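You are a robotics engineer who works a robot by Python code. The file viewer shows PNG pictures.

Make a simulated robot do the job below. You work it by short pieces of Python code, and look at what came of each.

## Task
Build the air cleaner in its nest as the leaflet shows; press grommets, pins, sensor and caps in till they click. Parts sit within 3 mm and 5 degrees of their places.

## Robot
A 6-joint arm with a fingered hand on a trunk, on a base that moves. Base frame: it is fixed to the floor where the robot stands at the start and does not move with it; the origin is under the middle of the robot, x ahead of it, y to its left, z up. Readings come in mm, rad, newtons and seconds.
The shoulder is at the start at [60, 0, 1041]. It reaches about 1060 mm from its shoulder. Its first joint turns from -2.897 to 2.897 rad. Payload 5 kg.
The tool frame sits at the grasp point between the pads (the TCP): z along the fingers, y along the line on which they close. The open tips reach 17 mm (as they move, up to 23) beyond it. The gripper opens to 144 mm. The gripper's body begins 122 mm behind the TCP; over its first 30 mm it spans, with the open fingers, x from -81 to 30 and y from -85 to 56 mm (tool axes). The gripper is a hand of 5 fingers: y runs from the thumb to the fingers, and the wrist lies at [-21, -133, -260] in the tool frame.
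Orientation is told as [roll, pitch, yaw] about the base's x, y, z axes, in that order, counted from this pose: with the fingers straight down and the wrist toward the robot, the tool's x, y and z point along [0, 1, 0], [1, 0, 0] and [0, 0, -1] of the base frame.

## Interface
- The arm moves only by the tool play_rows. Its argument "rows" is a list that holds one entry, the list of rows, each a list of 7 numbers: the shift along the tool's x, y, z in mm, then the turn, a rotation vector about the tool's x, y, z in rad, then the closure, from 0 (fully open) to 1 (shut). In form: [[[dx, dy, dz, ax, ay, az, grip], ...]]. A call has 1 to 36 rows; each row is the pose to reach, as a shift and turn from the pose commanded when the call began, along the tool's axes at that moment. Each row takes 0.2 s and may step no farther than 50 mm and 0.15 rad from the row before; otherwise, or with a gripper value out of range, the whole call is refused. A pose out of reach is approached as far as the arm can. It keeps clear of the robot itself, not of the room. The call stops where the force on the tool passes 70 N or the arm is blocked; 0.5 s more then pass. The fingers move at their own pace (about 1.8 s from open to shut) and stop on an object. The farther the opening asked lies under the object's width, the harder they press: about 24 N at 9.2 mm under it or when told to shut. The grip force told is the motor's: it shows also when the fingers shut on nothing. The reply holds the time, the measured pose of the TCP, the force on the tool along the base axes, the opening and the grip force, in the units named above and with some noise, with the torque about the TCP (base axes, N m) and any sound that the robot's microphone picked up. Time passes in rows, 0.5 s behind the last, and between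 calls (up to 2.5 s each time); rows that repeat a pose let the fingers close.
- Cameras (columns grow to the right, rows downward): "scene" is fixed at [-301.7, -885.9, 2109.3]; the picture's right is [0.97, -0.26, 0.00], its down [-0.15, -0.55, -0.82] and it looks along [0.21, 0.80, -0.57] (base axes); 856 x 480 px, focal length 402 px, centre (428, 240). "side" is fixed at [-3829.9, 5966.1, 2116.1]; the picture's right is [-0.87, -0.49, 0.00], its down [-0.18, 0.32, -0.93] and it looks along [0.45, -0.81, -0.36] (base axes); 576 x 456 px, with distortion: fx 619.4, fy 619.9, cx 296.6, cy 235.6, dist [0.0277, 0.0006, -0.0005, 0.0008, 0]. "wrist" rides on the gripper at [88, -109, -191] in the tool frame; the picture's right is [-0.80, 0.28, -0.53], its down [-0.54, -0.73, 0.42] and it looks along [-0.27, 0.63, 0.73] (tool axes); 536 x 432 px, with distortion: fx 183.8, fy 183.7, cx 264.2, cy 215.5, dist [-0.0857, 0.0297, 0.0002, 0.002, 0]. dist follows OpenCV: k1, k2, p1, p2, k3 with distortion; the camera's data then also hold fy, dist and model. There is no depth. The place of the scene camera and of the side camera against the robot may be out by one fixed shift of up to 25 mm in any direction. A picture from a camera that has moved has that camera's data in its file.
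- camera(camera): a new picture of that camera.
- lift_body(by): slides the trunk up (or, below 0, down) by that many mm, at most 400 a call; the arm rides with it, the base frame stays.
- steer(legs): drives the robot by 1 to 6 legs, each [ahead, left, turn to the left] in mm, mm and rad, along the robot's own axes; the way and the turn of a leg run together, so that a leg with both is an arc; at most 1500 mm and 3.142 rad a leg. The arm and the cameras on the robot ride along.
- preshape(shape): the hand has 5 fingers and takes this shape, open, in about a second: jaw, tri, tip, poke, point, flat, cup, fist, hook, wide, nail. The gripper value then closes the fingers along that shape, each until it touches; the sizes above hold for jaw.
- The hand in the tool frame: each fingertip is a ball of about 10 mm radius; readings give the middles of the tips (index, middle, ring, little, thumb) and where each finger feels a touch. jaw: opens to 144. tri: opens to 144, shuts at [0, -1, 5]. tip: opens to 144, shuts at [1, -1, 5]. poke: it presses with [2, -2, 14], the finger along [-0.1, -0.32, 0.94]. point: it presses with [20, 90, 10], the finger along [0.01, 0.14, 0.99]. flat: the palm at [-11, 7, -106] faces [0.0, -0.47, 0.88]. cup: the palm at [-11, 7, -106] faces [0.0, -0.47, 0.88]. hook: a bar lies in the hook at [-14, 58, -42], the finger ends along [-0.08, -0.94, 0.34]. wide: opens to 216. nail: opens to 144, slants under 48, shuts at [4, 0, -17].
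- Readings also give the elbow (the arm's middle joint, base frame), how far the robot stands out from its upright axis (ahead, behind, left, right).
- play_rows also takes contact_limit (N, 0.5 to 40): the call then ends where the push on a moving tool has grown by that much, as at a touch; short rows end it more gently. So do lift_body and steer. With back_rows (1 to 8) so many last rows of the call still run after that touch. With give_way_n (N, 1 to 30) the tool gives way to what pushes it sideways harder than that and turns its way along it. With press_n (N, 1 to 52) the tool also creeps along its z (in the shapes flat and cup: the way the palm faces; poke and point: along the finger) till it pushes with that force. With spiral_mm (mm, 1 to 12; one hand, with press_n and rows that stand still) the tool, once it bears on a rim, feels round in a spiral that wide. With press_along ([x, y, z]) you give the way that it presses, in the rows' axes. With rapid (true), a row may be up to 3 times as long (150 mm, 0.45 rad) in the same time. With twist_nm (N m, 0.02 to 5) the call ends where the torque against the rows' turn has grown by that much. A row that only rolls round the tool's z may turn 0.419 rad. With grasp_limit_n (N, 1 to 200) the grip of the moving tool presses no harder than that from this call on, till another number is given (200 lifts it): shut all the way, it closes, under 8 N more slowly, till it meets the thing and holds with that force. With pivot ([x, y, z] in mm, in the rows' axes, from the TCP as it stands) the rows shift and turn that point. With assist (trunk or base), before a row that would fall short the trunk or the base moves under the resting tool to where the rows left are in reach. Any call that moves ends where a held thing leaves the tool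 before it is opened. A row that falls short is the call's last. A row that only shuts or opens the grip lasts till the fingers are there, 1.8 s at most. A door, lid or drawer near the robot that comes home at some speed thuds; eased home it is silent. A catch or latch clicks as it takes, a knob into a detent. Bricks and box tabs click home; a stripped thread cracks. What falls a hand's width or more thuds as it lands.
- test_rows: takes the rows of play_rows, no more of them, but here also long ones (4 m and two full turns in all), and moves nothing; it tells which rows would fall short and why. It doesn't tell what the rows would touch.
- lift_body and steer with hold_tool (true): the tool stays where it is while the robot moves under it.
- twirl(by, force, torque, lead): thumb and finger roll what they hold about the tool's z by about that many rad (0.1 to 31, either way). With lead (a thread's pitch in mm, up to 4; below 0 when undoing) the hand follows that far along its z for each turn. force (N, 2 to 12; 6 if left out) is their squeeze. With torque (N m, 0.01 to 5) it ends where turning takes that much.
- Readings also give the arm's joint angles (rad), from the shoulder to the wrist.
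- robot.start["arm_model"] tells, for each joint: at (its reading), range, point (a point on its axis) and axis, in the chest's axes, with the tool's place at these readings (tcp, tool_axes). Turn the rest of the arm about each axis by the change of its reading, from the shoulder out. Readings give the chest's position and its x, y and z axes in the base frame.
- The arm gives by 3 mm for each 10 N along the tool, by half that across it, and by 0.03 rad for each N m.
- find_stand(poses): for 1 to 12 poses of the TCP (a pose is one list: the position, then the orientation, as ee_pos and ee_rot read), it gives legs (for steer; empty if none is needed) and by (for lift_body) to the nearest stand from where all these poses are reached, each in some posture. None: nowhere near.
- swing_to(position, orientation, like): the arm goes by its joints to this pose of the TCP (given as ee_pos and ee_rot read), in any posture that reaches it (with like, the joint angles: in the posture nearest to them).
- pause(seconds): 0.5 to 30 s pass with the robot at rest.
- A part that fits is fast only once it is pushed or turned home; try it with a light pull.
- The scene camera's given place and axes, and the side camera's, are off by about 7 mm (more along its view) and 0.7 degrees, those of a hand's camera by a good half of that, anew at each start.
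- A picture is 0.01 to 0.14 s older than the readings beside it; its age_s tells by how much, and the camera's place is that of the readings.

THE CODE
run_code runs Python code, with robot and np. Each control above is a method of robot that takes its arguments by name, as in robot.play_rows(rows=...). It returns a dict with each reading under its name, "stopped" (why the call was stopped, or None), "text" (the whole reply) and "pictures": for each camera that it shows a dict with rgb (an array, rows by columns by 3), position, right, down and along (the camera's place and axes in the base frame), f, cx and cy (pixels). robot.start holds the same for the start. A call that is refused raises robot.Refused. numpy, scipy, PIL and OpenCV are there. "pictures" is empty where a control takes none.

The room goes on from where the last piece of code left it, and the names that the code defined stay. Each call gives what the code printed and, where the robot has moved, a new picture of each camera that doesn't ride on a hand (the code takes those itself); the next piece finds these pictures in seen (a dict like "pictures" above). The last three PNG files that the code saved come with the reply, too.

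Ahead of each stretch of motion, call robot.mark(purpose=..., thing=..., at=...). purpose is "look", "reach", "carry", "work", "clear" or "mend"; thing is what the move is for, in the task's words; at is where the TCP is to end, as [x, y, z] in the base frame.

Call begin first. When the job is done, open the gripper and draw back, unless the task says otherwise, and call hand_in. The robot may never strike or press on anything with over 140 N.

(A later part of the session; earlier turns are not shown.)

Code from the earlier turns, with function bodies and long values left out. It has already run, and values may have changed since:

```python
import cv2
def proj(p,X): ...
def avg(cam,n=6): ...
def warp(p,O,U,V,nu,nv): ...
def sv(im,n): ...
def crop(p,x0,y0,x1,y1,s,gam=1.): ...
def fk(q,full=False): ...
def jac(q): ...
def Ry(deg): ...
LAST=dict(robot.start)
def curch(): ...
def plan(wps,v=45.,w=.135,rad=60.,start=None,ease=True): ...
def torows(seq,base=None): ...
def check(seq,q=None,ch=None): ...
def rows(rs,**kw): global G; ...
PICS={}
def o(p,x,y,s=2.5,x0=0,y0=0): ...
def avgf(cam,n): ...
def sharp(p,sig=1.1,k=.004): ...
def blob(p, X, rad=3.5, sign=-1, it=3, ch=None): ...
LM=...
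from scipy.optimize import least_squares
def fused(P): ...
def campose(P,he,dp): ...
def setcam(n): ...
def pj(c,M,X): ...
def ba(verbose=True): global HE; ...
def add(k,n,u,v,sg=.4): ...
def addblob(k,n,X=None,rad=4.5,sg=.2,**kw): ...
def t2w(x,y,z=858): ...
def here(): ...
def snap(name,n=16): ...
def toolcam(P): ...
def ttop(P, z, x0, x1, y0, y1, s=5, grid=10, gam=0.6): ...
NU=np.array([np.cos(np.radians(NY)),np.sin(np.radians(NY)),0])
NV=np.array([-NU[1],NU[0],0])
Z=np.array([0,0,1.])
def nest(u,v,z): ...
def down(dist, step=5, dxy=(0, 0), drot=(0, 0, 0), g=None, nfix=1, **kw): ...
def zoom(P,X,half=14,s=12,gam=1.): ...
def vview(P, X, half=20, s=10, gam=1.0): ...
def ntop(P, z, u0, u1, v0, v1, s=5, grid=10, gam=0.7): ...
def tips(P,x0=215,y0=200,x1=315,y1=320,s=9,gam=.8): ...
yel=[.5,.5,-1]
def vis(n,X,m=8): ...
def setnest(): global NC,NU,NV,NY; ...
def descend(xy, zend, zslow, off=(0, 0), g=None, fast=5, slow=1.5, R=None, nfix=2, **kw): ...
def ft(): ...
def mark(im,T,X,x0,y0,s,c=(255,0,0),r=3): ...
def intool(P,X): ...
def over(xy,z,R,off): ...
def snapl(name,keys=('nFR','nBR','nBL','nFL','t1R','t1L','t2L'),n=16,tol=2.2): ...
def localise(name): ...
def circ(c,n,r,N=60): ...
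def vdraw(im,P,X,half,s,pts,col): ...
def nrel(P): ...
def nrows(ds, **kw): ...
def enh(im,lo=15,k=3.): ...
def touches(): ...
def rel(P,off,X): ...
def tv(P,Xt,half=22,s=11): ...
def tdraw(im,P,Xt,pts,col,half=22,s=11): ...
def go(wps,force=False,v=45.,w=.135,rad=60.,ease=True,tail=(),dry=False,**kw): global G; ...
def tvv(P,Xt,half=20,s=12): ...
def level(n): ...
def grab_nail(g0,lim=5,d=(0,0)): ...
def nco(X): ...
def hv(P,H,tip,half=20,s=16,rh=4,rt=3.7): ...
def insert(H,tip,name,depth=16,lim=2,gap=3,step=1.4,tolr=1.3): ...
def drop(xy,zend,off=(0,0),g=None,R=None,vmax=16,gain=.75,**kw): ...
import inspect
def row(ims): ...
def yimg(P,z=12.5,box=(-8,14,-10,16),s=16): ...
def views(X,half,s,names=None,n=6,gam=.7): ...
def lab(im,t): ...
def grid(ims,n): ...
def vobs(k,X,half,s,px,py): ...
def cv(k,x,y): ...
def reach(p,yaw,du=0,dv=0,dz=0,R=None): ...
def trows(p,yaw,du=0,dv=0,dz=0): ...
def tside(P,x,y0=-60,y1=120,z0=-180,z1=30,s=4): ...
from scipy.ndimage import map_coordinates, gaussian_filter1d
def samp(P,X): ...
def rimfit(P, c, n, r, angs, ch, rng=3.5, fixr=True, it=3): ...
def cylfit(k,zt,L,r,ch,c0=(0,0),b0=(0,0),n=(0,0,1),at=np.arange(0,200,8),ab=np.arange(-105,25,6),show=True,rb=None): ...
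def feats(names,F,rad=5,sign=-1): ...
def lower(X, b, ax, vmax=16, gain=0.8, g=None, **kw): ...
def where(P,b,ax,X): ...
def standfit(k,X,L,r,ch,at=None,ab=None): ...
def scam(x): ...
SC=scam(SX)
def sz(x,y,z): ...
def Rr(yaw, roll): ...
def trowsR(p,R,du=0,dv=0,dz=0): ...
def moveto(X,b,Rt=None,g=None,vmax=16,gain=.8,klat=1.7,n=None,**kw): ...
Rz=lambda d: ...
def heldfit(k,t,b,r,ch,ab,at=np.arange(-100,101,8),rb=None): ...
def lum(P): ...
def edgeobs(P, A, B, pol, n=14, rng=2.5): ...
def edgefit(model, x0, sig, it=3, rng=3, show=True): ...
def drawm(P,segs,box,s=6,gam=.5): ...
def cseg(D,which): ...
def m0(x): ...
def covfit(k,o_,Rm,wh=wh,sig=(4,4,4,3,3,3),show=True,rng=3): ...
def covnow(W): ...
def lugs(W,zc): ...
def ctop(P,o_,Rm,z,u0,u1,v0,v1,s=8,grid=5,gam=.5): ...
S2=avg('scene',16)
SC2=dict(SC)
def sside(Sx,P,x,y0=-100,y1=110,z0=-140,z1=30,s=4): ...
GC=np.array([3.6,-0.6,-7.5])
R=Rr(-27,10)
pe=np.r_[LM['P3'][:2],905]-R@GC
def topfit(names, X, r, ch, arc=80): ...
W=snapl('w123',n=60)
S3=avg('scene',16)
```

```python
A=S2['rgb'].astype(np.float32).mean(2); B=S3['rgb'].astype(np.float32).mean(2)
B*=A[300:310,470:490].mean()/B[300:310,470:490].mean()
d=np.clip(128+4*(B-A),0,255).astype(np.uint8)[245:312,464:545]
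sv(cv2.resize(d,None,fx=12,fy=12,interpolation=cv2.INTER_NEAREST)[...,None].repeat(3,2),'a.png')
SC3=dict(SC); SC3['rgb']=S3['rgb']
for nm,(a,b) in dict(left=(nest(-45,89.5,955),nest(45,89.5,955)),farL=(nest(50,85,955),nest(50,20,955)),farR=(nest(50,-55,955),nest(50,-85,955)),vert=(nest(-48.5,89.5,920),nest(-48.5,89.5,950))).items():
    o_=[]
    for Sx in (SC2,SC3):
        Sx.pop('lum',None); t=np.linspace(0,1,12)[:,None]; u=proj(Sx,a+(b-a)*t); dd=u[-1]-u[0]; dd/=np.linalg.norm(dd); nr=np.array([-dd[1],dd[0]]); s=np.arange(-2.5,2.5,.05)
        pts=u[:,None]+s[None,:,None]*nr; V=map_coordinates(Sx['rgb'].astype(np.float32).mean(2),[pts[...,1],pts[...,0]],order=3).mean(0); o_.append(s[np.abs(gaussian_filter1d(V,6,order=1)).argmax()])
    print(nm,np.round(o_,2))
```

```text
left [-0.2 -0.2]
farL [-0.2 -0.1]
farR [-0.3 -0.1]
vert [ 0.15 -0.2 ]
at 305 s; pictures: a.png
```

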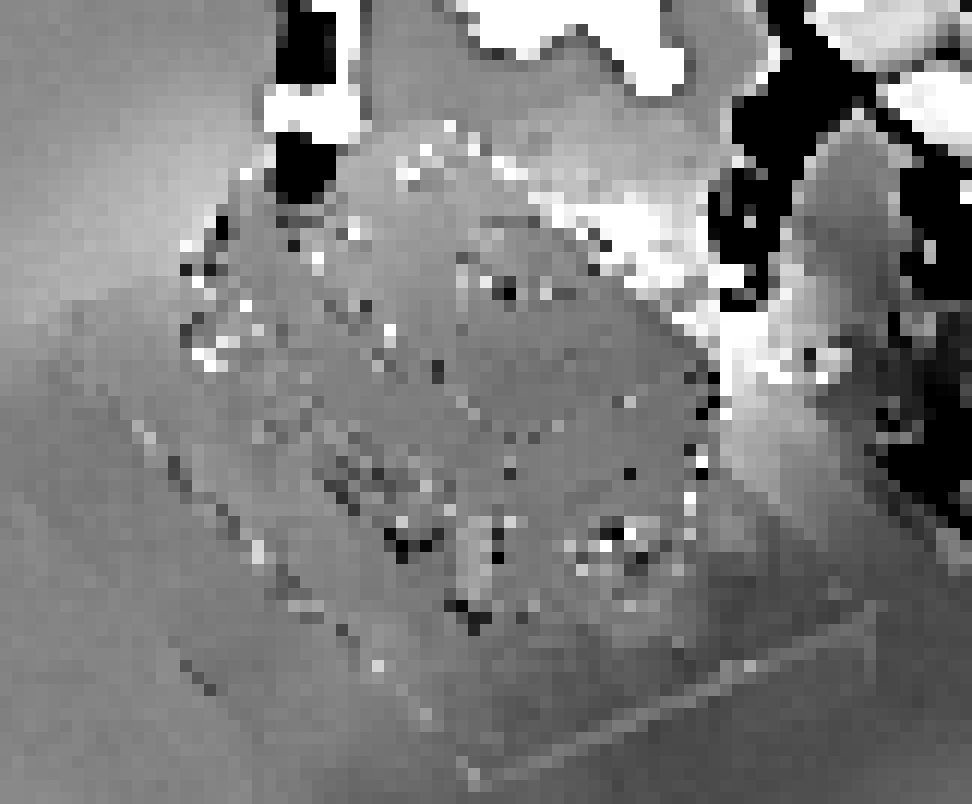

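```python
PIN={'P1':nest(159.9,-39.6,877.8),'P2':nest(160,-81.8,877.8),'P3':nest(160.1,-123.9,877.8),'P4':nest(204.7,-39.5,877.8)}
robot.mark(purpose="reach", thing="pin 1", at=[613,354,867])
G=0.6
PT=np.array([3.6,-0.6,-10.5])   # where the head's top is to sit in the tool frame
R=Rr(-27,10)
pe=PIN['P3']+[0,0,28]-R@PT
go([(pe+[0,0,45],R,.83),(pe,R,.84)],v=22,w=.06,rad=25)
W=snapl('w124',n=40); print(LAST['fingertips'])
def pintop(k,X,r=8.4,ch=yel,arc=80):
    P=PICS[k]; d=P['position']-X; a0=np.degrees(np.arctan2(d[1],d[0]))+180
    c=rimfit(P,X,Z,r,a0+np.arange(-arc,arc+1,10),ch); print(k,nco(c[0]),c[1:],'tool',intool(P,c[0])); return c[0]
for k in PIN: pintop('w124',PIN[k])
sv(ntop(W,877.8,135,235,-150,-20,8,5),'a.png')
```

```text
Traceback (most recent call last):
  File "code8", line 43, in check
    q2,e,s=ik(p,R,q,ch); out.append((e,s,marg(q2),np.abs(q2-q).max())); q=q2
           ~~^^^^^^^^^^
  File "code5", line 24, in ik
    pp,RR,J=jac(q); e=np.r_[(pl-pp)/300,lg(Rl@RR.T)]
            ~~~^^^
  File "code5", line 19, in jac
    p,R,ax,pt=fk(q,True)
              ~~^^^^^^^^
  File "code5", line 13, in fk
    ax.append(R@AXn[i]);pt.append(R@PT[i]+t)
                                  ~^~~~~~
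ValueError: matmul: Input operand 1 does not have enough dimensions (has 0, gufunc core with signature (n?,k),(k,m?)->(n?,m?) requires 1)
at 305 s; pictures: none, as the robot has not moved
```

```python
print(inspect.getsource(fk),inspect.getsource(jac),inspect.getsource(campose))
PT=np.array(robot.start['arm_model']['point'],float)
q=np.array(LAST['joint angles']); cp,cR=curch(); print(cp+cR@fk(q)[0],LAST['ee_pos'])
```

```text
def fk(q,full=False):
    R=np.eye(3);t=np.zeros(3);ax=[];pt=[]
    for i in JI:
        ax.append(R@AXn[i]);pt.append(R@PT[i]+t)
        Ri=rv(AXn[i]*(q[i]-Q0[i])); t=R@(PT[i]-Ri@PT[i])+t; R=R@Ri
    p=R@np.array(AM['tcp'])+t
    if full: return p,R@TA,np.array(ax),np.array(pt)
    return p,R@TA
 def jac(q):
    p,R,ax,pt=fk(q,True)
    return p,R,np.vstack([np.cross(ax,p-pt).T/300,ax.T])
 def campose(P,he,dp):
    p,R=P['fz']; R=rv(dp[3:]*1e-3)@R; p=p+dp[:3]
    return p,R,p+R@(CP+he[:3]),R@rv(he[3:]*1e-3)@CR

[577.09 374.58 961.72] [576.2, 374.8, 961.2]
at 305 s; pictures: none, as the robot has not moved
```

```python
PHD=np.array([3.6,-0.6,-10.5])   # where the head's top is to sit in the tool frame
R=Rr(-27,10)
pe=PIN['P3']+[0,0,28]-R@PHD
go([(pe+[0,0,45],R,.83),(pe,R,.84)],v=22,w=.06,rad=25)
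W=snapl('w124',n=40); print(LAST['fingertips'])
def pintop(k,X,r=8.4,ch=yel,arc=80):
    P=PICS[k]; d=P['position']-X; a0=np.degrees(np.arctan2(d[1],d[0]))+180
    c=rimfit(P,X,Z,r,a0+np.arange(-arc,arc+1,10),ch); print(k,nco(c[0]),c[1:],'tool',intool(P,c[0])); return c[0]
for k in PIN: pintop('w124',PIN[k])
sv(ntop(W,877.8,135,235,-150,-20,8,5),'a.png')
```

```text
rows 7 maxerr 0.0000 minsv 0.15 minmarg 0.57 maxdq 0.10 qend [ 0.21  0.21  0.    2.   -0.66  0.38  0.95]
t 307.7 p [611.4 351.2 896.5] rpy [ 10.26  -0.06 -26.99] F [0.8, -0.1, -0.1] w 23.7 gf 0.1 stop None | joints allow a turn about the tool's z of: [3.491, 0.0] / stops so far: 1, the hardest at 86 N
w124 ['t1R', 't2L'] [610.85 351.94 896.33] [ 10.24  -0.15 -27.03]
[[3.8, 22.4, -16.2], [-13.3, -5.2, -67.5], [-34.2, -9.9, -78.4], [-51.7, -11.8, -88.0], [3.3, -23.4, -17.4]]
w124 [160.07 -39.45 877.8 ] (8.4, 0.06) tool [ 62.85 -52.89  30.05]
w124 [160.13 -81.7  877.8 ] (8.4, 0.07) tool [ 31.   -25.71  24.37]
w124 [ 160.06 -123.56  877.8 ] (8.4, 0.78) tool [-0.62  1.12 18.72]
w124 [205.23 -39.41 877.8 ] (8.4, 0.15) tool [ 91.41 -18.3   35.3 ]
at 308 s; pictures: scene, side, a.png
```

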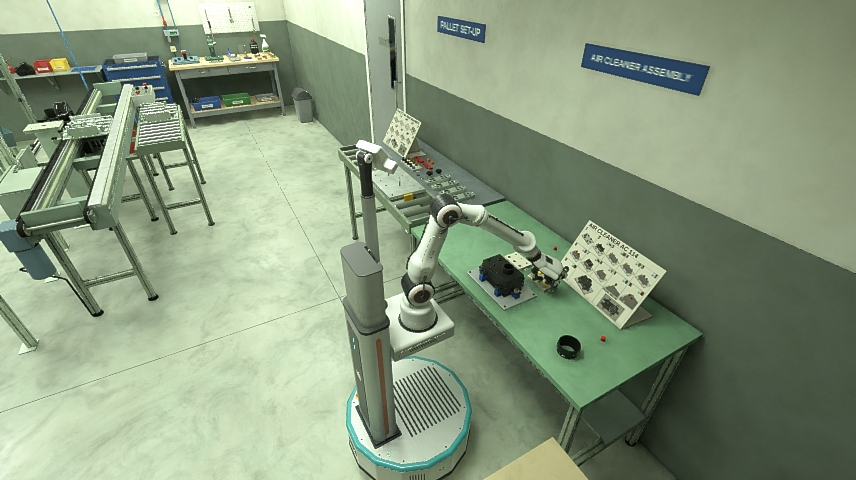

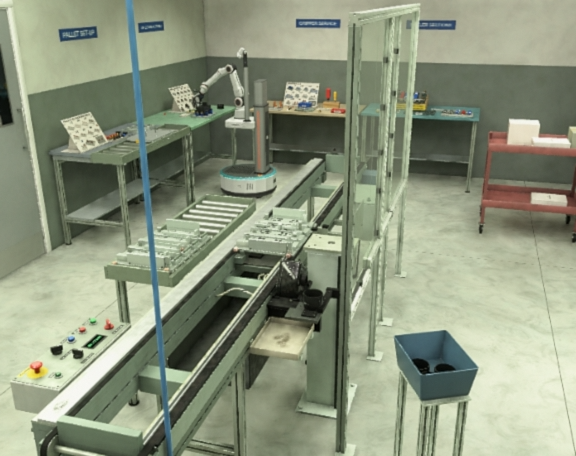

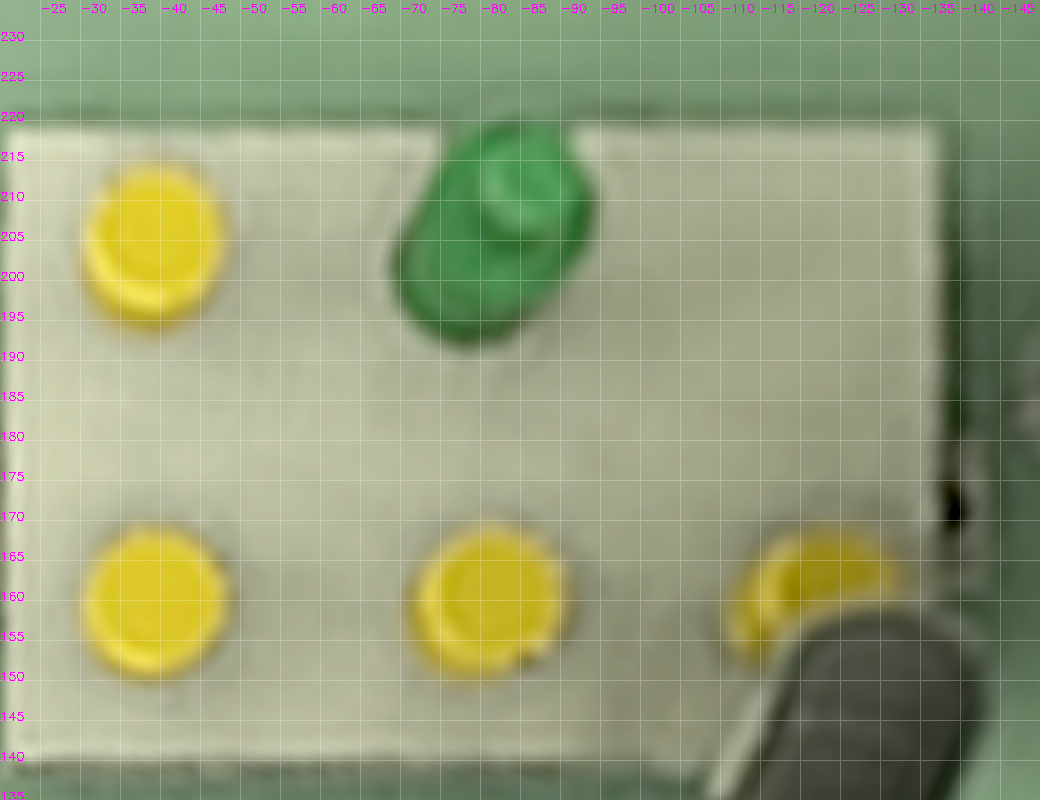

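```python
moveto(PIN['P3'],PHD,vmax=10,g=.85)
W=snapl('w125',n=30); c=intool(W,PIN['P3']); print(c,LAST['fingertips'])
sv(ttop(W,-10.5,-30,40,-35,35,10,5),'a.png')
```

```text
corr [ 1.75 -0.17] turn [0. 0. 0.] rows 5
t 309.0 p [613.1 351.4 865.4] rpy [ 10.14  -0.06 -26.93] F [1.3, -0.2, 0.8] w 21.6 gf 0.0 stop None | joints allow a turn about the tool's z of: [3.491, 0.0] / stops so far: 1, the hardest at 86 N
w125 ['t1R', 't2L'] [613.41 351.32 866.09] [ 10.17  -0.19 -26.9 ]
[  3.92  -1.1  -11.2 ] [[3.8, 22.4, -16.2], [-11.6, -5.8, -66.9], [-34.2, -9.9, -78.4], [-52.3, -12.0, -88.2], [2.6, -22.0, -17.5]]
at 309 s; pictures: scene, side, a.png
```

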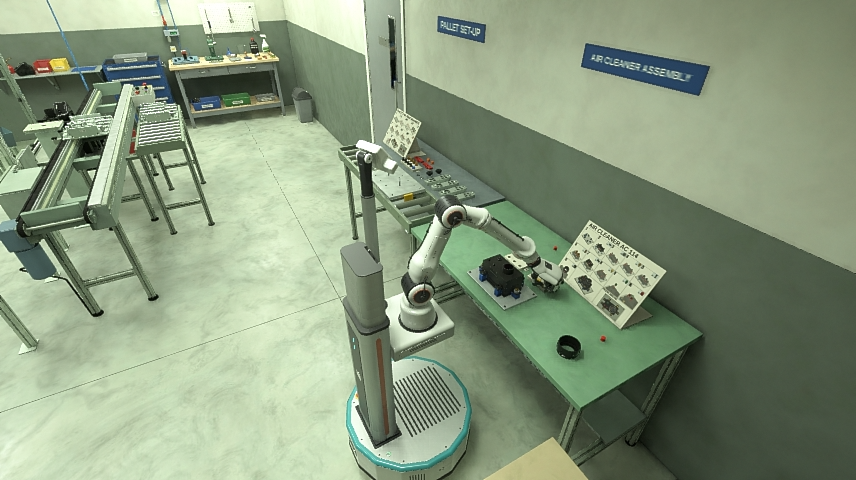

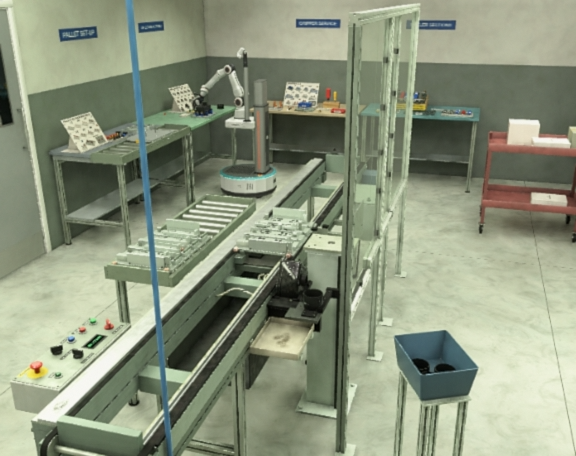

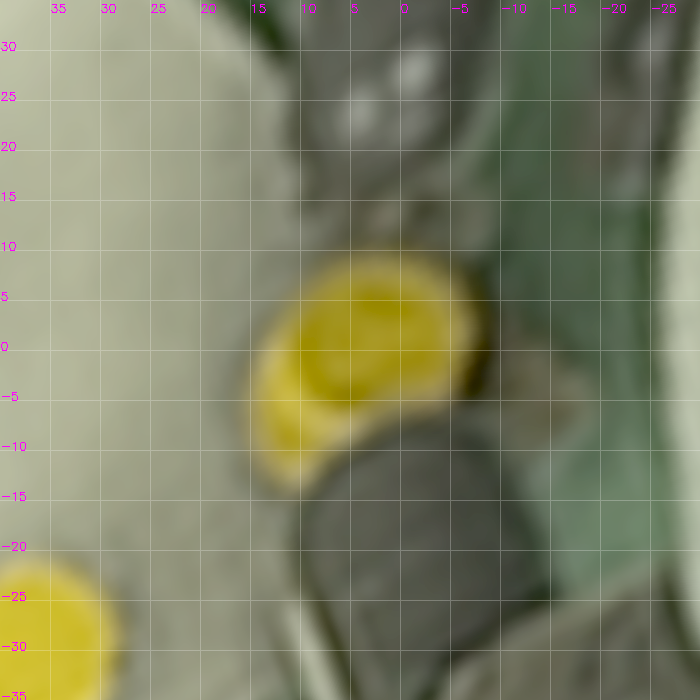

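```python
W=snapl('w126',n=60)
for k in PIN: pintop('w126',PIN[k])
pintop('w126',PIN['P3'],arc=50)
sv(ntop(W,877.8,135,235,-150,-20,8,5),'a.png'); print(W['position'],nco(W['position']))
```

```text
w126 ['t1R', 't2L'] [613.41 351.31 866.08] [ 10.17  -0.19 -26.9 ]
w126 [160.1  -39.55 877.8 ] (8.4, 0.05) tool [ 67.7  -55.14   0.05]
w126 [160.34 -81.91 877.8 ] (8.4, 0.1) tool [ 35.82 -27.82  -5.57]
w126 [ 160.28 -125.13  877.8 ] (8.4, 0.15) tool [  3.1   -0.19 -11.35]
w126 [205.55 -39.52 877.8 ] (8.4, 0.11) tool [ 96.36 -20.26   5.32]
w126 [ 160.25 -125.13  877.8 ] (8.4, 0.13) tool [  3.08  -0.21 -11.35]
[ 535.5   449.75 1070.42] [ 105.87  -12.7  1070.42]
at 309 s; pictures: a.png
```

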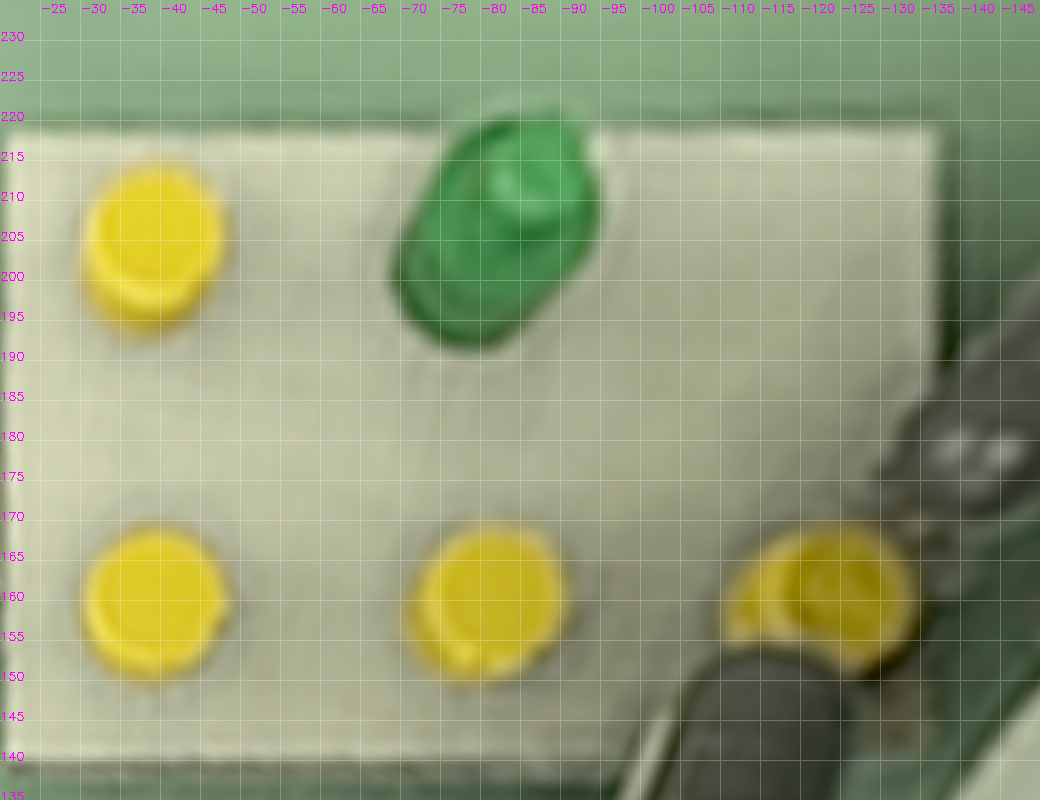

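```python
r=rows([[0,0,0,0,0,0,1.]],grasp_limit_n=5); print(ft()); tc=touches(); assert tc[0] and tc[4]
robot.mark(purpose="carry", thing="pin 1", at=[382,365,925])
r=nrows([(0,0,z,1) for z in (3,9,16,24,34,44)]); print(ft())
W=snapl('w127',n=60)
sv(row([ttop(W,-10.5,-20,35,-35,25,12,5),ntop(W,922,130,190,-150,-90,12,5)]),'a.png')
sv(ntop(W,869,135,235,-150,-20,6,5),'b.png')
```

```text
t 310.1 p [613.1 351.4 865.6] rpy [ 10.2   -0.17 -27.1 ] F [-0.1, 0.2, -0.9] w 13.2 gf 4.8 stop None | mean force: [-0.08, 0.11, 0.2] / touch: [[4.3, 7.8, -13.5], -, -, -, [2.5, -8.6, -13.0]] / joints allow a turn about the tool's z of: [3.491, 0.0] / stops so far: 1, the hardest at 86 N
(array([  3.7,  16.4, -15.6]), array([  2.4, -17.9, -18.2]))
t 311.8 p [614.7 350.3 908.6] rpy [ 10.2   -0.17 -27.1 ] F [0.1, -0.4, 0.5] w 11.6 gf 5.0 stop None | touch: [[3.9, 8.7, -11.9], -, -, -, [3.5, -8.8, -12.6]] / joints allow a turn about the tool's z of: [3.491, 0.0] / stops so far: 1, the hardest at 86 N
(array([  3.7,  16.4, -15.6]), array([  3.2, -17.7, -17.8]))
w127 ['nBR', 't2L'] [614.27 350.73 908.76] [ 10.21  -0.14 -27.06]
at 312 s; pictures: scene, side, a.png, b.png
```

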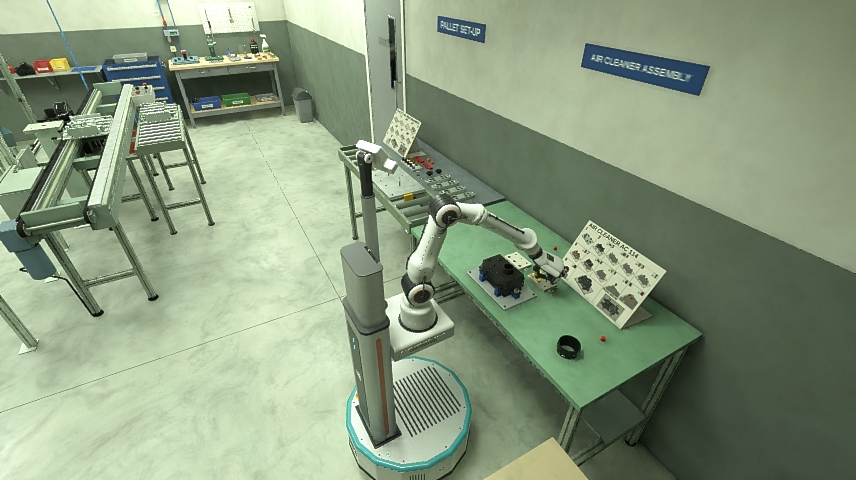

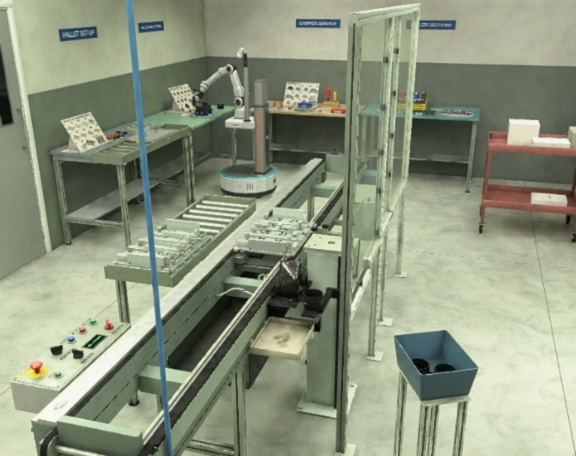

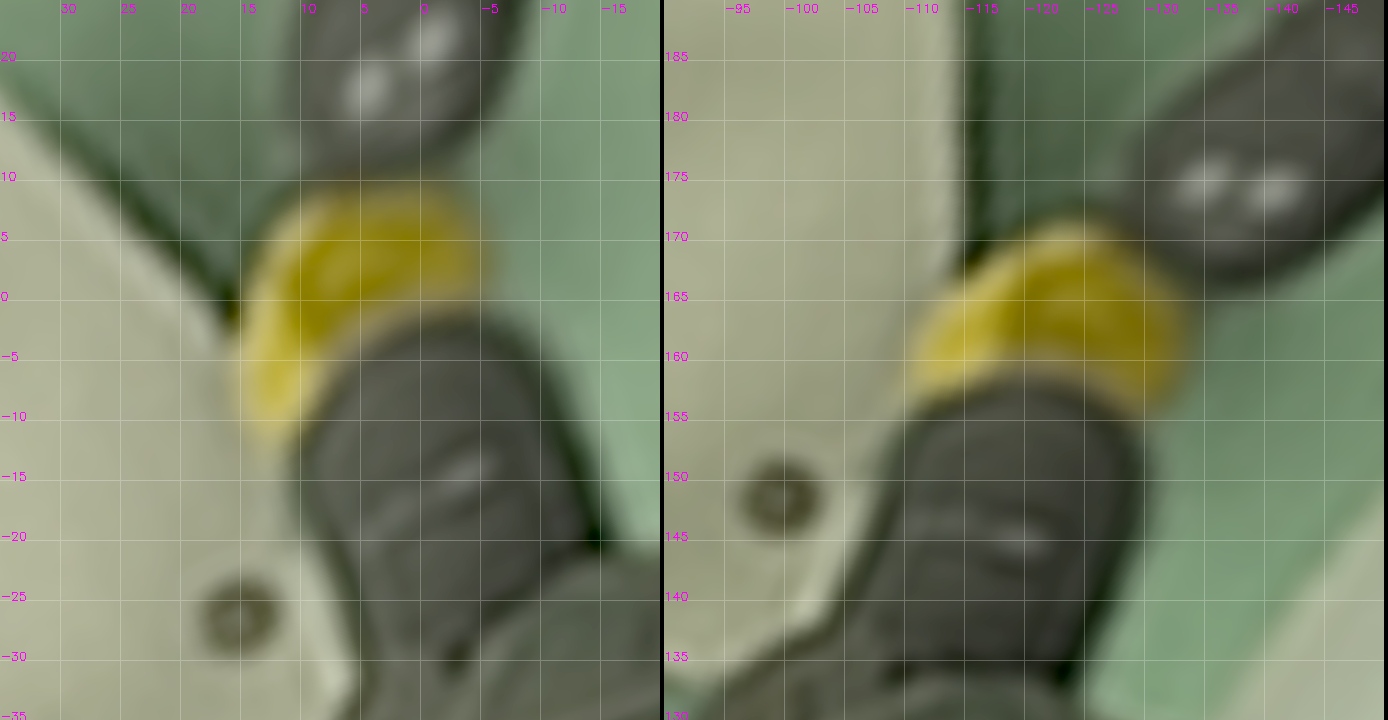

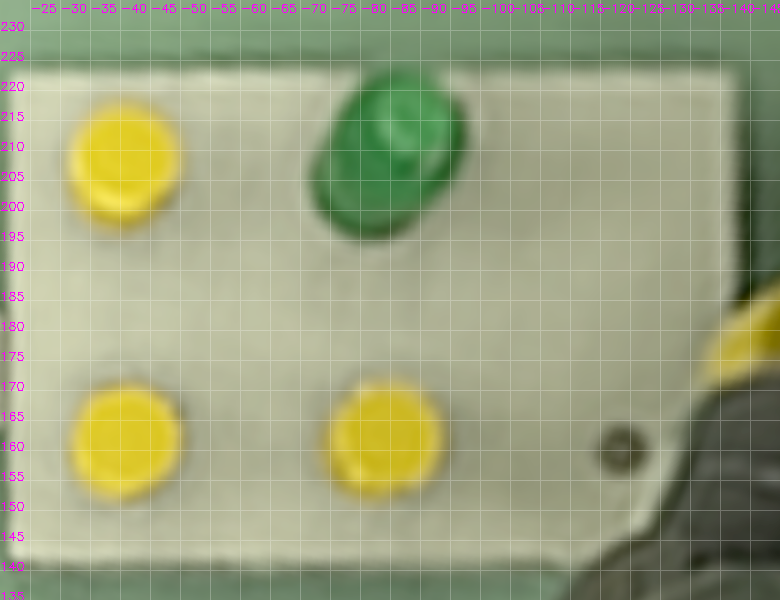

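```python
def ymap(P,z,x0,x1,y0,y1,s=10):
    T=toolcam(P); im=warp(T,np.array([x1,y1,z],float),np.array([-1/s,0,0]),np.array([0,-1/s,0]),int((x1-x0)*s),int((y1-y0)*s)).astype(np.float32)
    return im
def ycont(names,cols=((255,0,0),(0,255,0),(0,128,255),(255,0,255)),lev=.5,s=18):
    out=[]; base=np.zeros((34*s,34*s,3),np.uint8)
    for k,col in zip(names,cols):
        im=ymap(PICS[k],-11,-12,22,-18,16,s); sat=((im[...,0]+im[...,1])/2-im[...,2])/((im[...,0]+im[...,1])/2+5)
        m=(sat>lev).astype(np.uint8); cs,_=cv2.findContours(m,cv2.RETR_EXTERNAL,cv2.CHAIN_APPROX_NONE); im8=np.ascontiguousarray((255*(im/255)**.7).astype(np.uint8)); cv2.drawContours(im8,cs,-1,col,1); cv2.drawContours(base,cs,-1,col,1); out.append(im8)
        c=max(cs,key=len)[:,0]/s; print(k,'x',22-c[:,0].min(),22-c[:,0].max(),'y',16-c[:,1].min(),16-c[:,1].max())
    return row([base]+out[-2:])
sv(ycont(['w126','w127']),'a.png')
S3=avg('scene',30); SC3=dict(SC); SC3['rgb']=S3['rgb']; X=W['tcp']+W['R']@np.array([3,0,0]); sv(vview(SC3,X,50,8,.7),'b.png')
```

```text
w126 x 15.333333333333332 -9.333333333333332 y 10.722222222222221 -13.222222222222221
w127 x 17.11111111111111 -5.333333333333332 y 9.833333333333332 -11.722222222222221
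at 312 s; pictures: a.png, b.png
```

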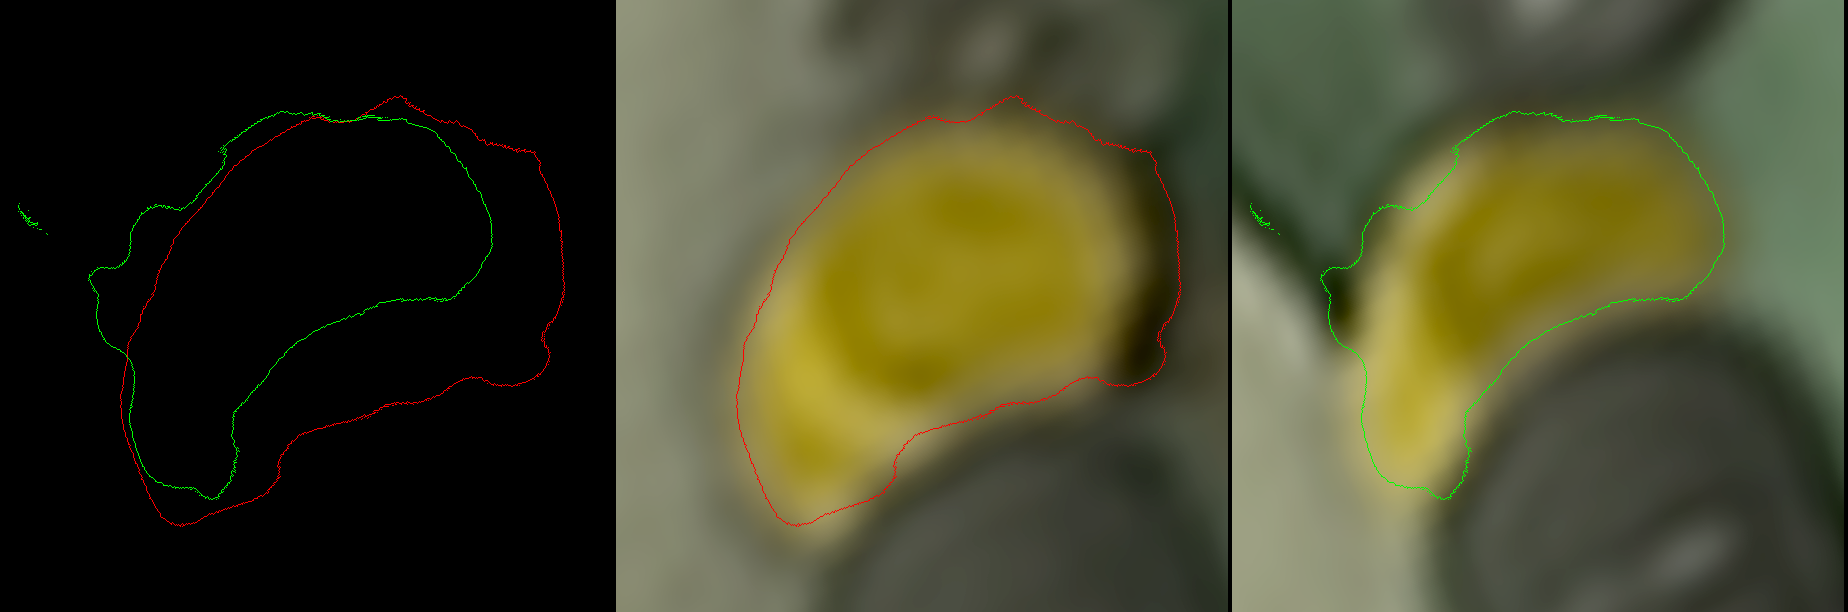

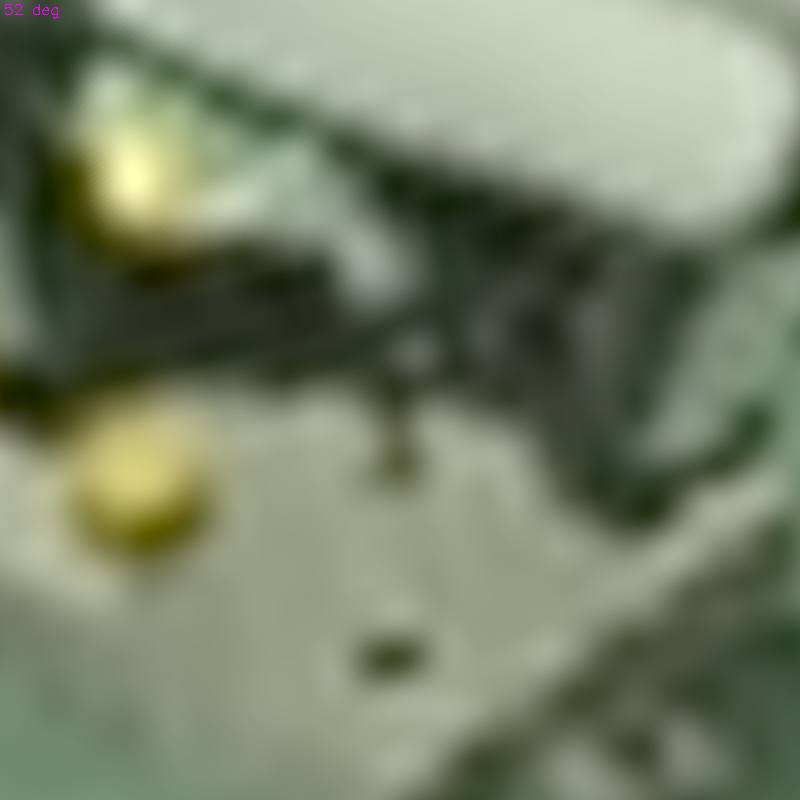

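```python
def vpx(P,X,half,s,Q):
    X=np.array(X,float); d=X-P['position']; D=np.linalg.norm(d); d/=D; rt=np.cross(d,Z); rt/=np.linalg.norm(rt); dn=np.cross(d,rt)
    q=np.atleast_2d(Q)-P['position']; q=q*(D/(q@d))[:,None]; return np.c_[q@rt+half,q@dn+half]*s
print('hole',vpx(SC3,X,50,8,nest(160.1,-123.8,869)),'P2',vpx(SC3,X,50,8,nest(160,-81.8,874)))
for lean in (0,10,20):
    t_=np.array([4.5,0,-12.5]); a_=np.array([-np.sin(np.radians(lean)),0,np.cos(np.radians(lean))])
    print(lean,vpx(SC3,X,50,8,[W['tcp']+W['R']@(t_+a_*l) for l in(9,16,24)]).round().tolist())
u=proj(SC3,X)[0]; x0,y0=int(u[0])-6,int(u[1])-4
sv(cv2.resize(S3['rgb'][y0:y0+16,x0:x0+14],None,fx=45,fy=45,interpolation=cv2.INTER_NEAREST),'a.png'); print(u,x0,y0)
```

```text
hole [[383.71 657.05]] P2 [[132.   493.68]]
0 [[399.0, 372.0], [397.0, 410.0], [395.0, 452.0]]
10 [[401.0, 381.0], [401.0, 425.0], [401.0, 475.0]]
20 [[403.0, 388.0], [405.0, 437.0], [407.0, 493.0]]
[546.26 279.17] 540 275
at 312 s; pictures: a.png
```

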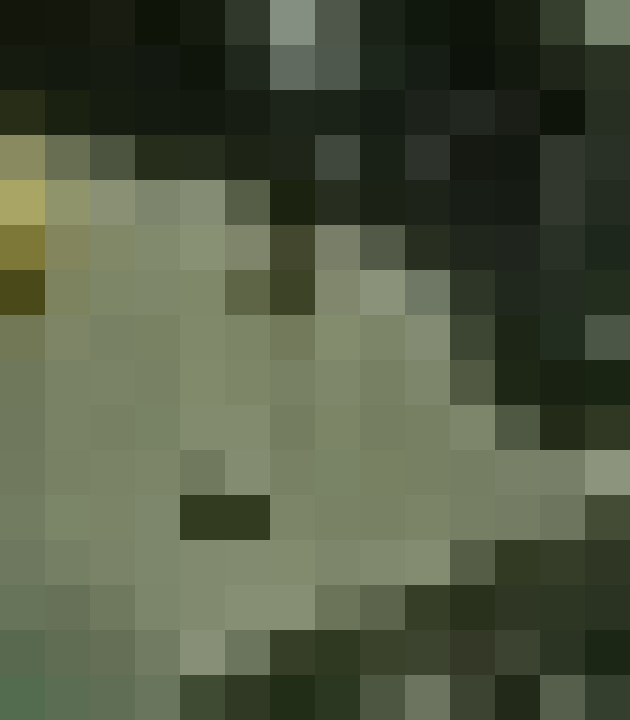

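```python
def pinpose(lean,ty=0,top=(4.6,0,-12.5),L=24):
    a=np.array([-np.sin(np.radians(lean)),ty/L,np.cos(np.radians(lean))]); a/=np.linalg.norm(a); return np.array(top)+L*a,a
ptip,pax=pinpose(19,-0.5)
LUG={'NR':nest(-63.2,-59.8,915.5),'NL':nest(-62.8,61,915.5),'FL':nest(63,61.3,915.5),'FR':nest(62.8,-59.9,915.5)}
Re=Rr(-79,19)
pe=LUG['NR']+[0,0,52]-6*NU-Re@ptip
go([(nest(125,-140,975),Rr(-38,12),1),(nest(-30,-135,1008),Rr(-72,18),1),(pe+[0,0,14]-12*NV,Re,1),(pe,Re,1)],v=36,w=.11,rad=45)
W=snapl('w128',n=60); print(ft())
sv(row([ntop(W,915.5,-85,-40,v-22,v+22,12,5,.5) for v in(60,-60)]),'a.png'); sv(W['rgb'],'c.png')
S3=avg('scene',30); SC3=dict(SC); SC3['rgb']=S3['rgb']; X=W['tcp']+W['R']@np.array([3,0,0]); sv(vview(SC3,X,60,7,.6),'b.png')
for lean in (10,20,30):
    t_,a_=pinpose(lean); print(lean,vpx(SC3,X,60,7,[W['tcp']+W['R']@(t_-a_*l) for l in(15,0)]).round().tolist())
print(vpx(SC3,X,60,7,LUG['NR']))
```

```text
rows 12 maxerr 0.0001 minsv 0.17 minmarg 0.14 maxdq 0.14 qend [-0.27 -0.4   0.    2.43 -1.18  1.39  1.95]
t 315.3 p [375.5 366.8 977.3] rpy [ 19.08  -0.06 -78.78] F [0.9, 0.0, 0.3] w 11.6 gf 5.3 stop None | touch: [[4.3, 9.2, -11.9], -, -, -, [3.3, -8.8, -12.9]] / joints allow a turn about the tool's z of: [2.443, -0.349] / stops so far: 1, the hardest at 86 N
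w128 ['nBL', 't1R', 't2L'] [375.37 366.23 977.1 ] [ 19.12  -0.06 -78.78]
(array([  3.7,  16.4, -15.6]), array([  3.2, -17.7, -17.8]))
10 [[414.0, 404.0], [427.0, 479.0]]
20 [[405.0, 409.0], [404.0, 492.0]]
30 [[397.0, 413.0], [382.0, 501.0]]
[[441.19 751.68]]
at 315 s; pictures: scene, side, a.png, c.png, b.png
```

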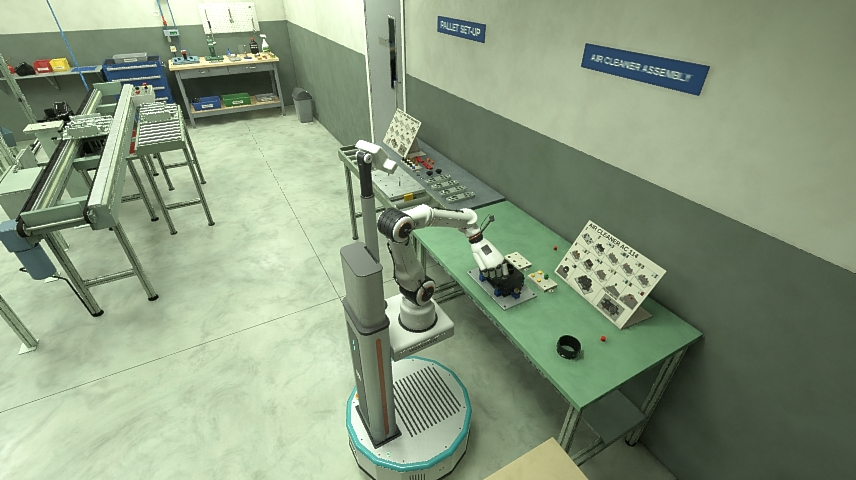

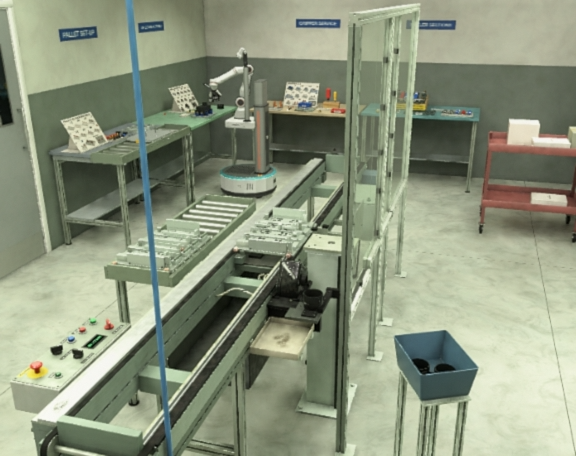

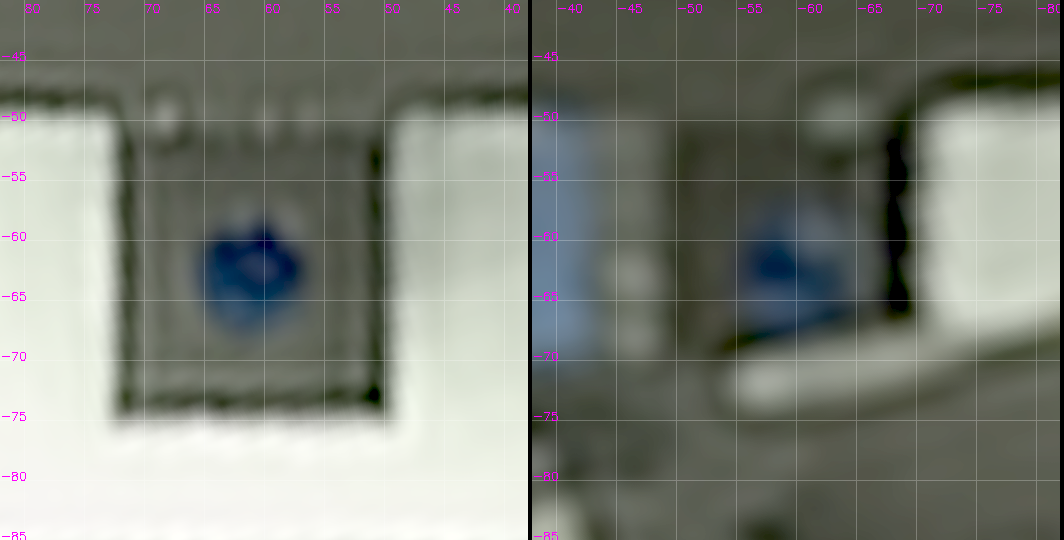

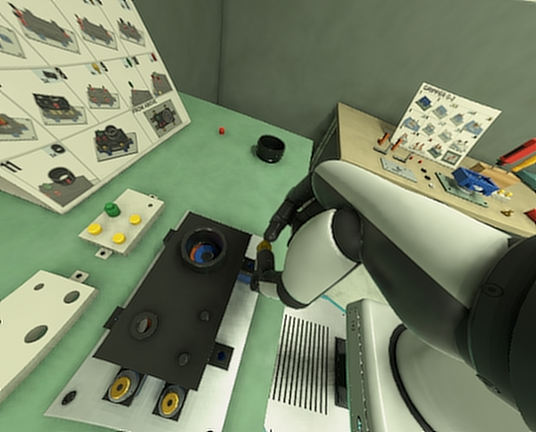

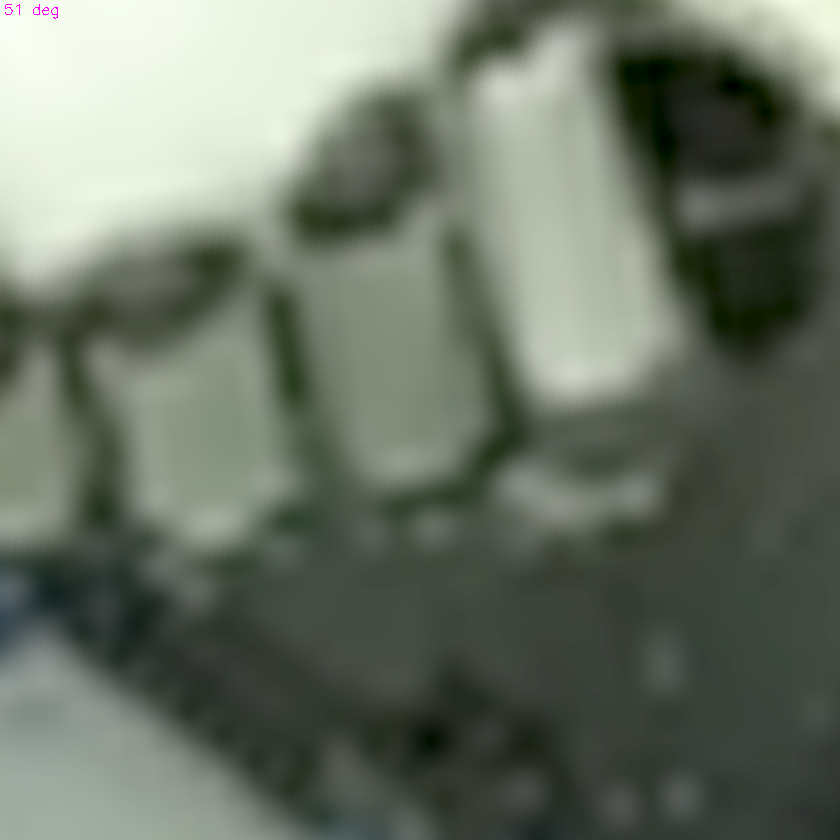

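```python
W=snapl('w129',n=120)
def headview(k,lean,top=(4.6,0,-12.5),ty=0,s=18,r=8.5,h=9):
    P=PICS[k]; im=np.ascontiguousarray((255*(ymap(P,-11,-12,22,-22,16,s)/255)**.6).astype(np.uint8)); T=toolcam(P); c=T['position']
    tp,a=pinpose(lean,ty,top)
    for C_,rr,col in((np.array(top),r,(255,0,0)),(np.array(top)+h*a,r,(0,0,255)),(tp,3.2,(0,255,255))):
        q=circ(C_,a,rr,50); q=c+(q-c)*((-11-c[2])/(q[:,2]-c[2]))[:,None]
        for x,y,_ in q: cv2.circle(im,(int((22-x)*s),int((16-y)*s)),1,col,-1)
    return im
c=intool(PICS['w126'],nest(160.2,-124,878.2)); print(c)
sv(grid([headview('w126',10,c,s=14),headview('w127',19,s=14),headview('w129',19,s=14),headview('w129',10,(4,0,-12.5),s=14),np.ascontiguousarray((255*(ymap(W,-11,-12,22,-22,16,14)/255)**.6).astype(np.uint8))],3),'a.png')
```

```text
w129 ['nBL', 't1R', 't2L'] [375.37 366.23 977.1 ] [ 19.12  -0.06 -78.78]
[  3.97  -0.97 -11.6 ]
at 315 s; pictures: a.png
```

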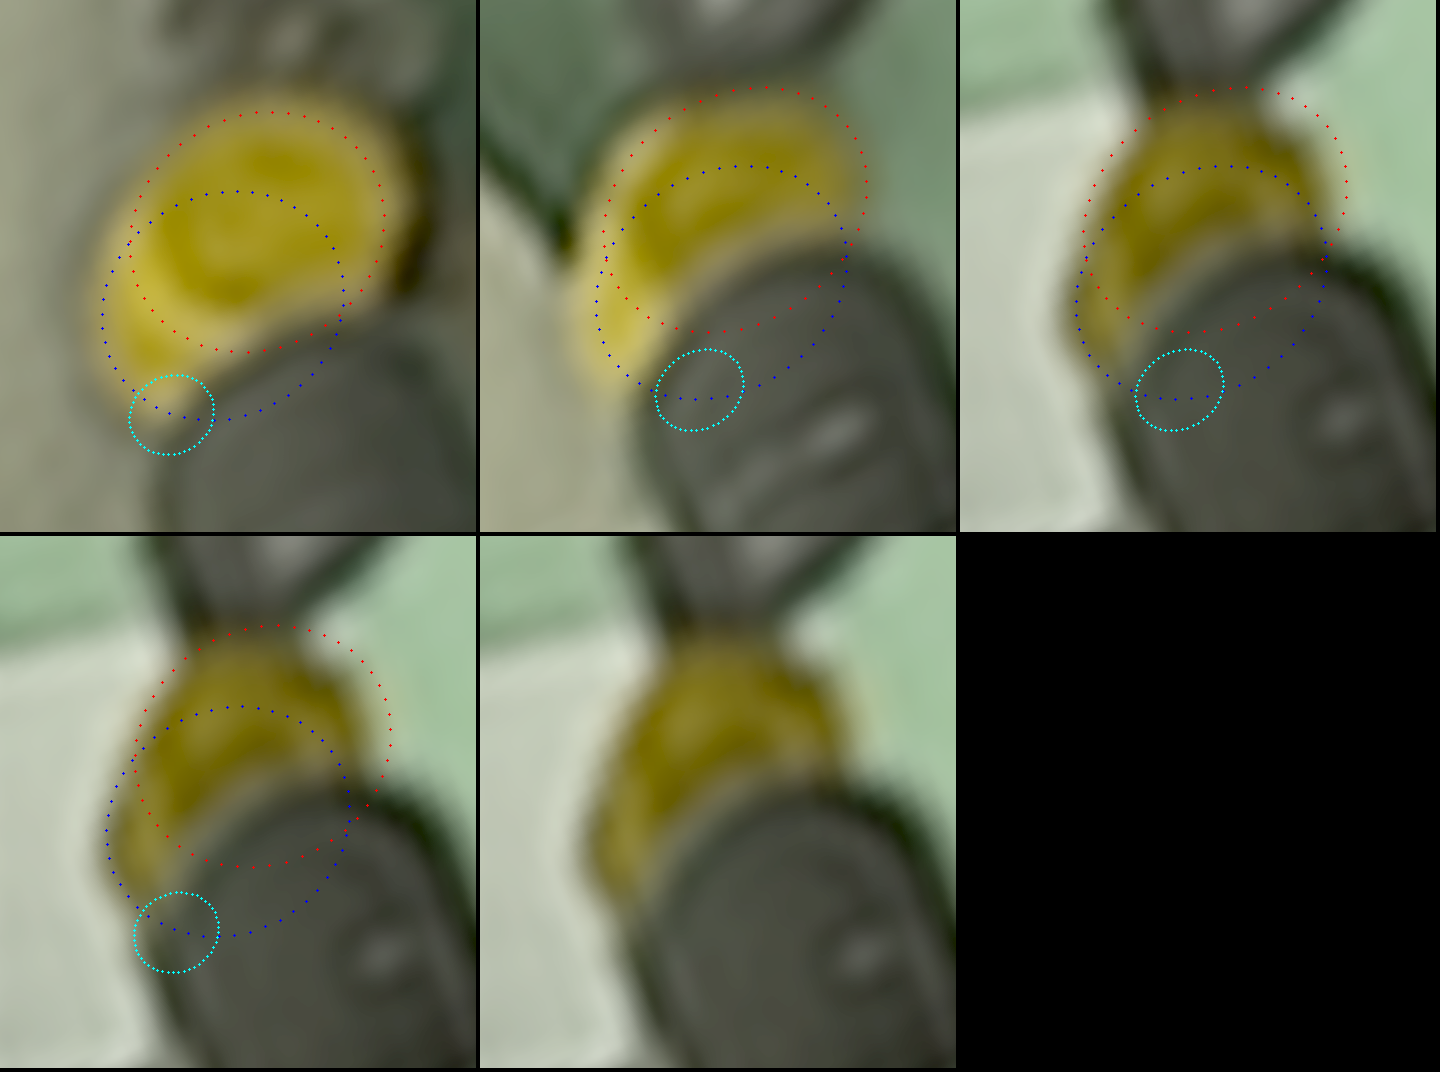

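```python
def silh(P,C,a,r,h,ch,angs,e=1.2,lin=True):
    # silhouette of a rounded cylinder (top centre C, axis a downward): measured minus model along image directions angs
    def pts(C,a,r,h): return np.vstack([circ(C+a*z,a,rr,48) for z,rr in((0,r-e),(.3*e,r-.3*e),(e,r),(h-e,r),(h-.3*e,r-.3*e),(h,r-e))])
    U=proj(P,pts(C,a,r,h)); im=P['rgb'].astype(np.float32)/255; im=(np.clip(im,0,1)**2.2 if lin else im)@np.array(ch,np.float32); out=[]
    for t in np.radians(angs):
        n=np.array([np.cos(t),np.sin(t)]); sp=U@n; w=np.exp((sp-sp.max())/.05); u=(U*w[:,None]).sum(0)/w.sum(); s=np.arange(-3,3.01,.05); q=u+s[:,None]*n
        v=map_coordinates(im,[q[:,1],q[:,0]],order=3); lo=v[:25].mean(); hi=v[-20:].mean(); j=np.argmax(v>(lo+hi)/2)
        out.append((n,(u+s[j]*n)@n,hi-lo,u+s[j]*n))
    return out,pts
def silfit(k,f,x0,sig,angs,ch=(0,0,1),cmin=.06,it=3):
    P=PICS[k] if isinstance(k,str) else k; x=np.array(x0,float); x0=x.copy()
    for i in range(it):
        ob,pts=silh(P,*f(x),ch,angs); ob=[o_ for o_ in ob if o_[2]>cmin]; N=np.array([o_[0] for o_ in ob]); m=np.array([o_[1] for o_ in ob])
        def g(x): g.r=(proj(P,pts(*f(x)))@N.T).max(0)-m; return np.r_[g.r/.15,(x-x0)/np.array(sig)]
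        x=least_squares(g,x,loss='soft_l1').x
    g(x); silfit.ob=ob; return x,len(ob),round(float(g.r.std()),2)
for k in('w124','w126','w127','w129'):
    for n_ in('P1','P2','P4'):
        x,n,s_=silfit(k,lambda x:(nest(x[0],x[1],869+x[3]),-Z,x[2],x[3]),[*nco(PIN[n_])[:2],8.5,9],[2,2,1,2],np.arange(0,360,15)); print(k,n_,x,n,s_)
```

```text
w124 P1 [160.19 -39.77   9.72  10.52] 24 0.16
w124 P2 [159.9  -81.38   9.37  11.46] 24 0.42
w124 P4 [204.72 -39.42   9.27  11.4 ] 24 0.22
w126 P1 [160.26 -39.72   9.66   9.82] 24 0.15
w126 P2 [160.37 -82.43  10.2    7.17] 20 0.32
w126 P4 [204.45 -39.34   9.    12.55] 24 0.24
w127 P1 [160.34 -40.6    9.77   9.22] 24 0.17
w127 P2 [159.62 -82.16   9.47  12.33] 24 0.32
w127 P4 [204.82 -39.99   9.54  10.63] 24 0.15
w129 P1 [160.   -39.64   9.25  11.08] 24 0.1
w129 P2 [160.22 -81.72   9.4   11.03] 24 0.08
w129 P4 [204.86 -39.54   9.26   9.22] 24 0.3
at 315 s; pictures: none, as the robot has not moved
```

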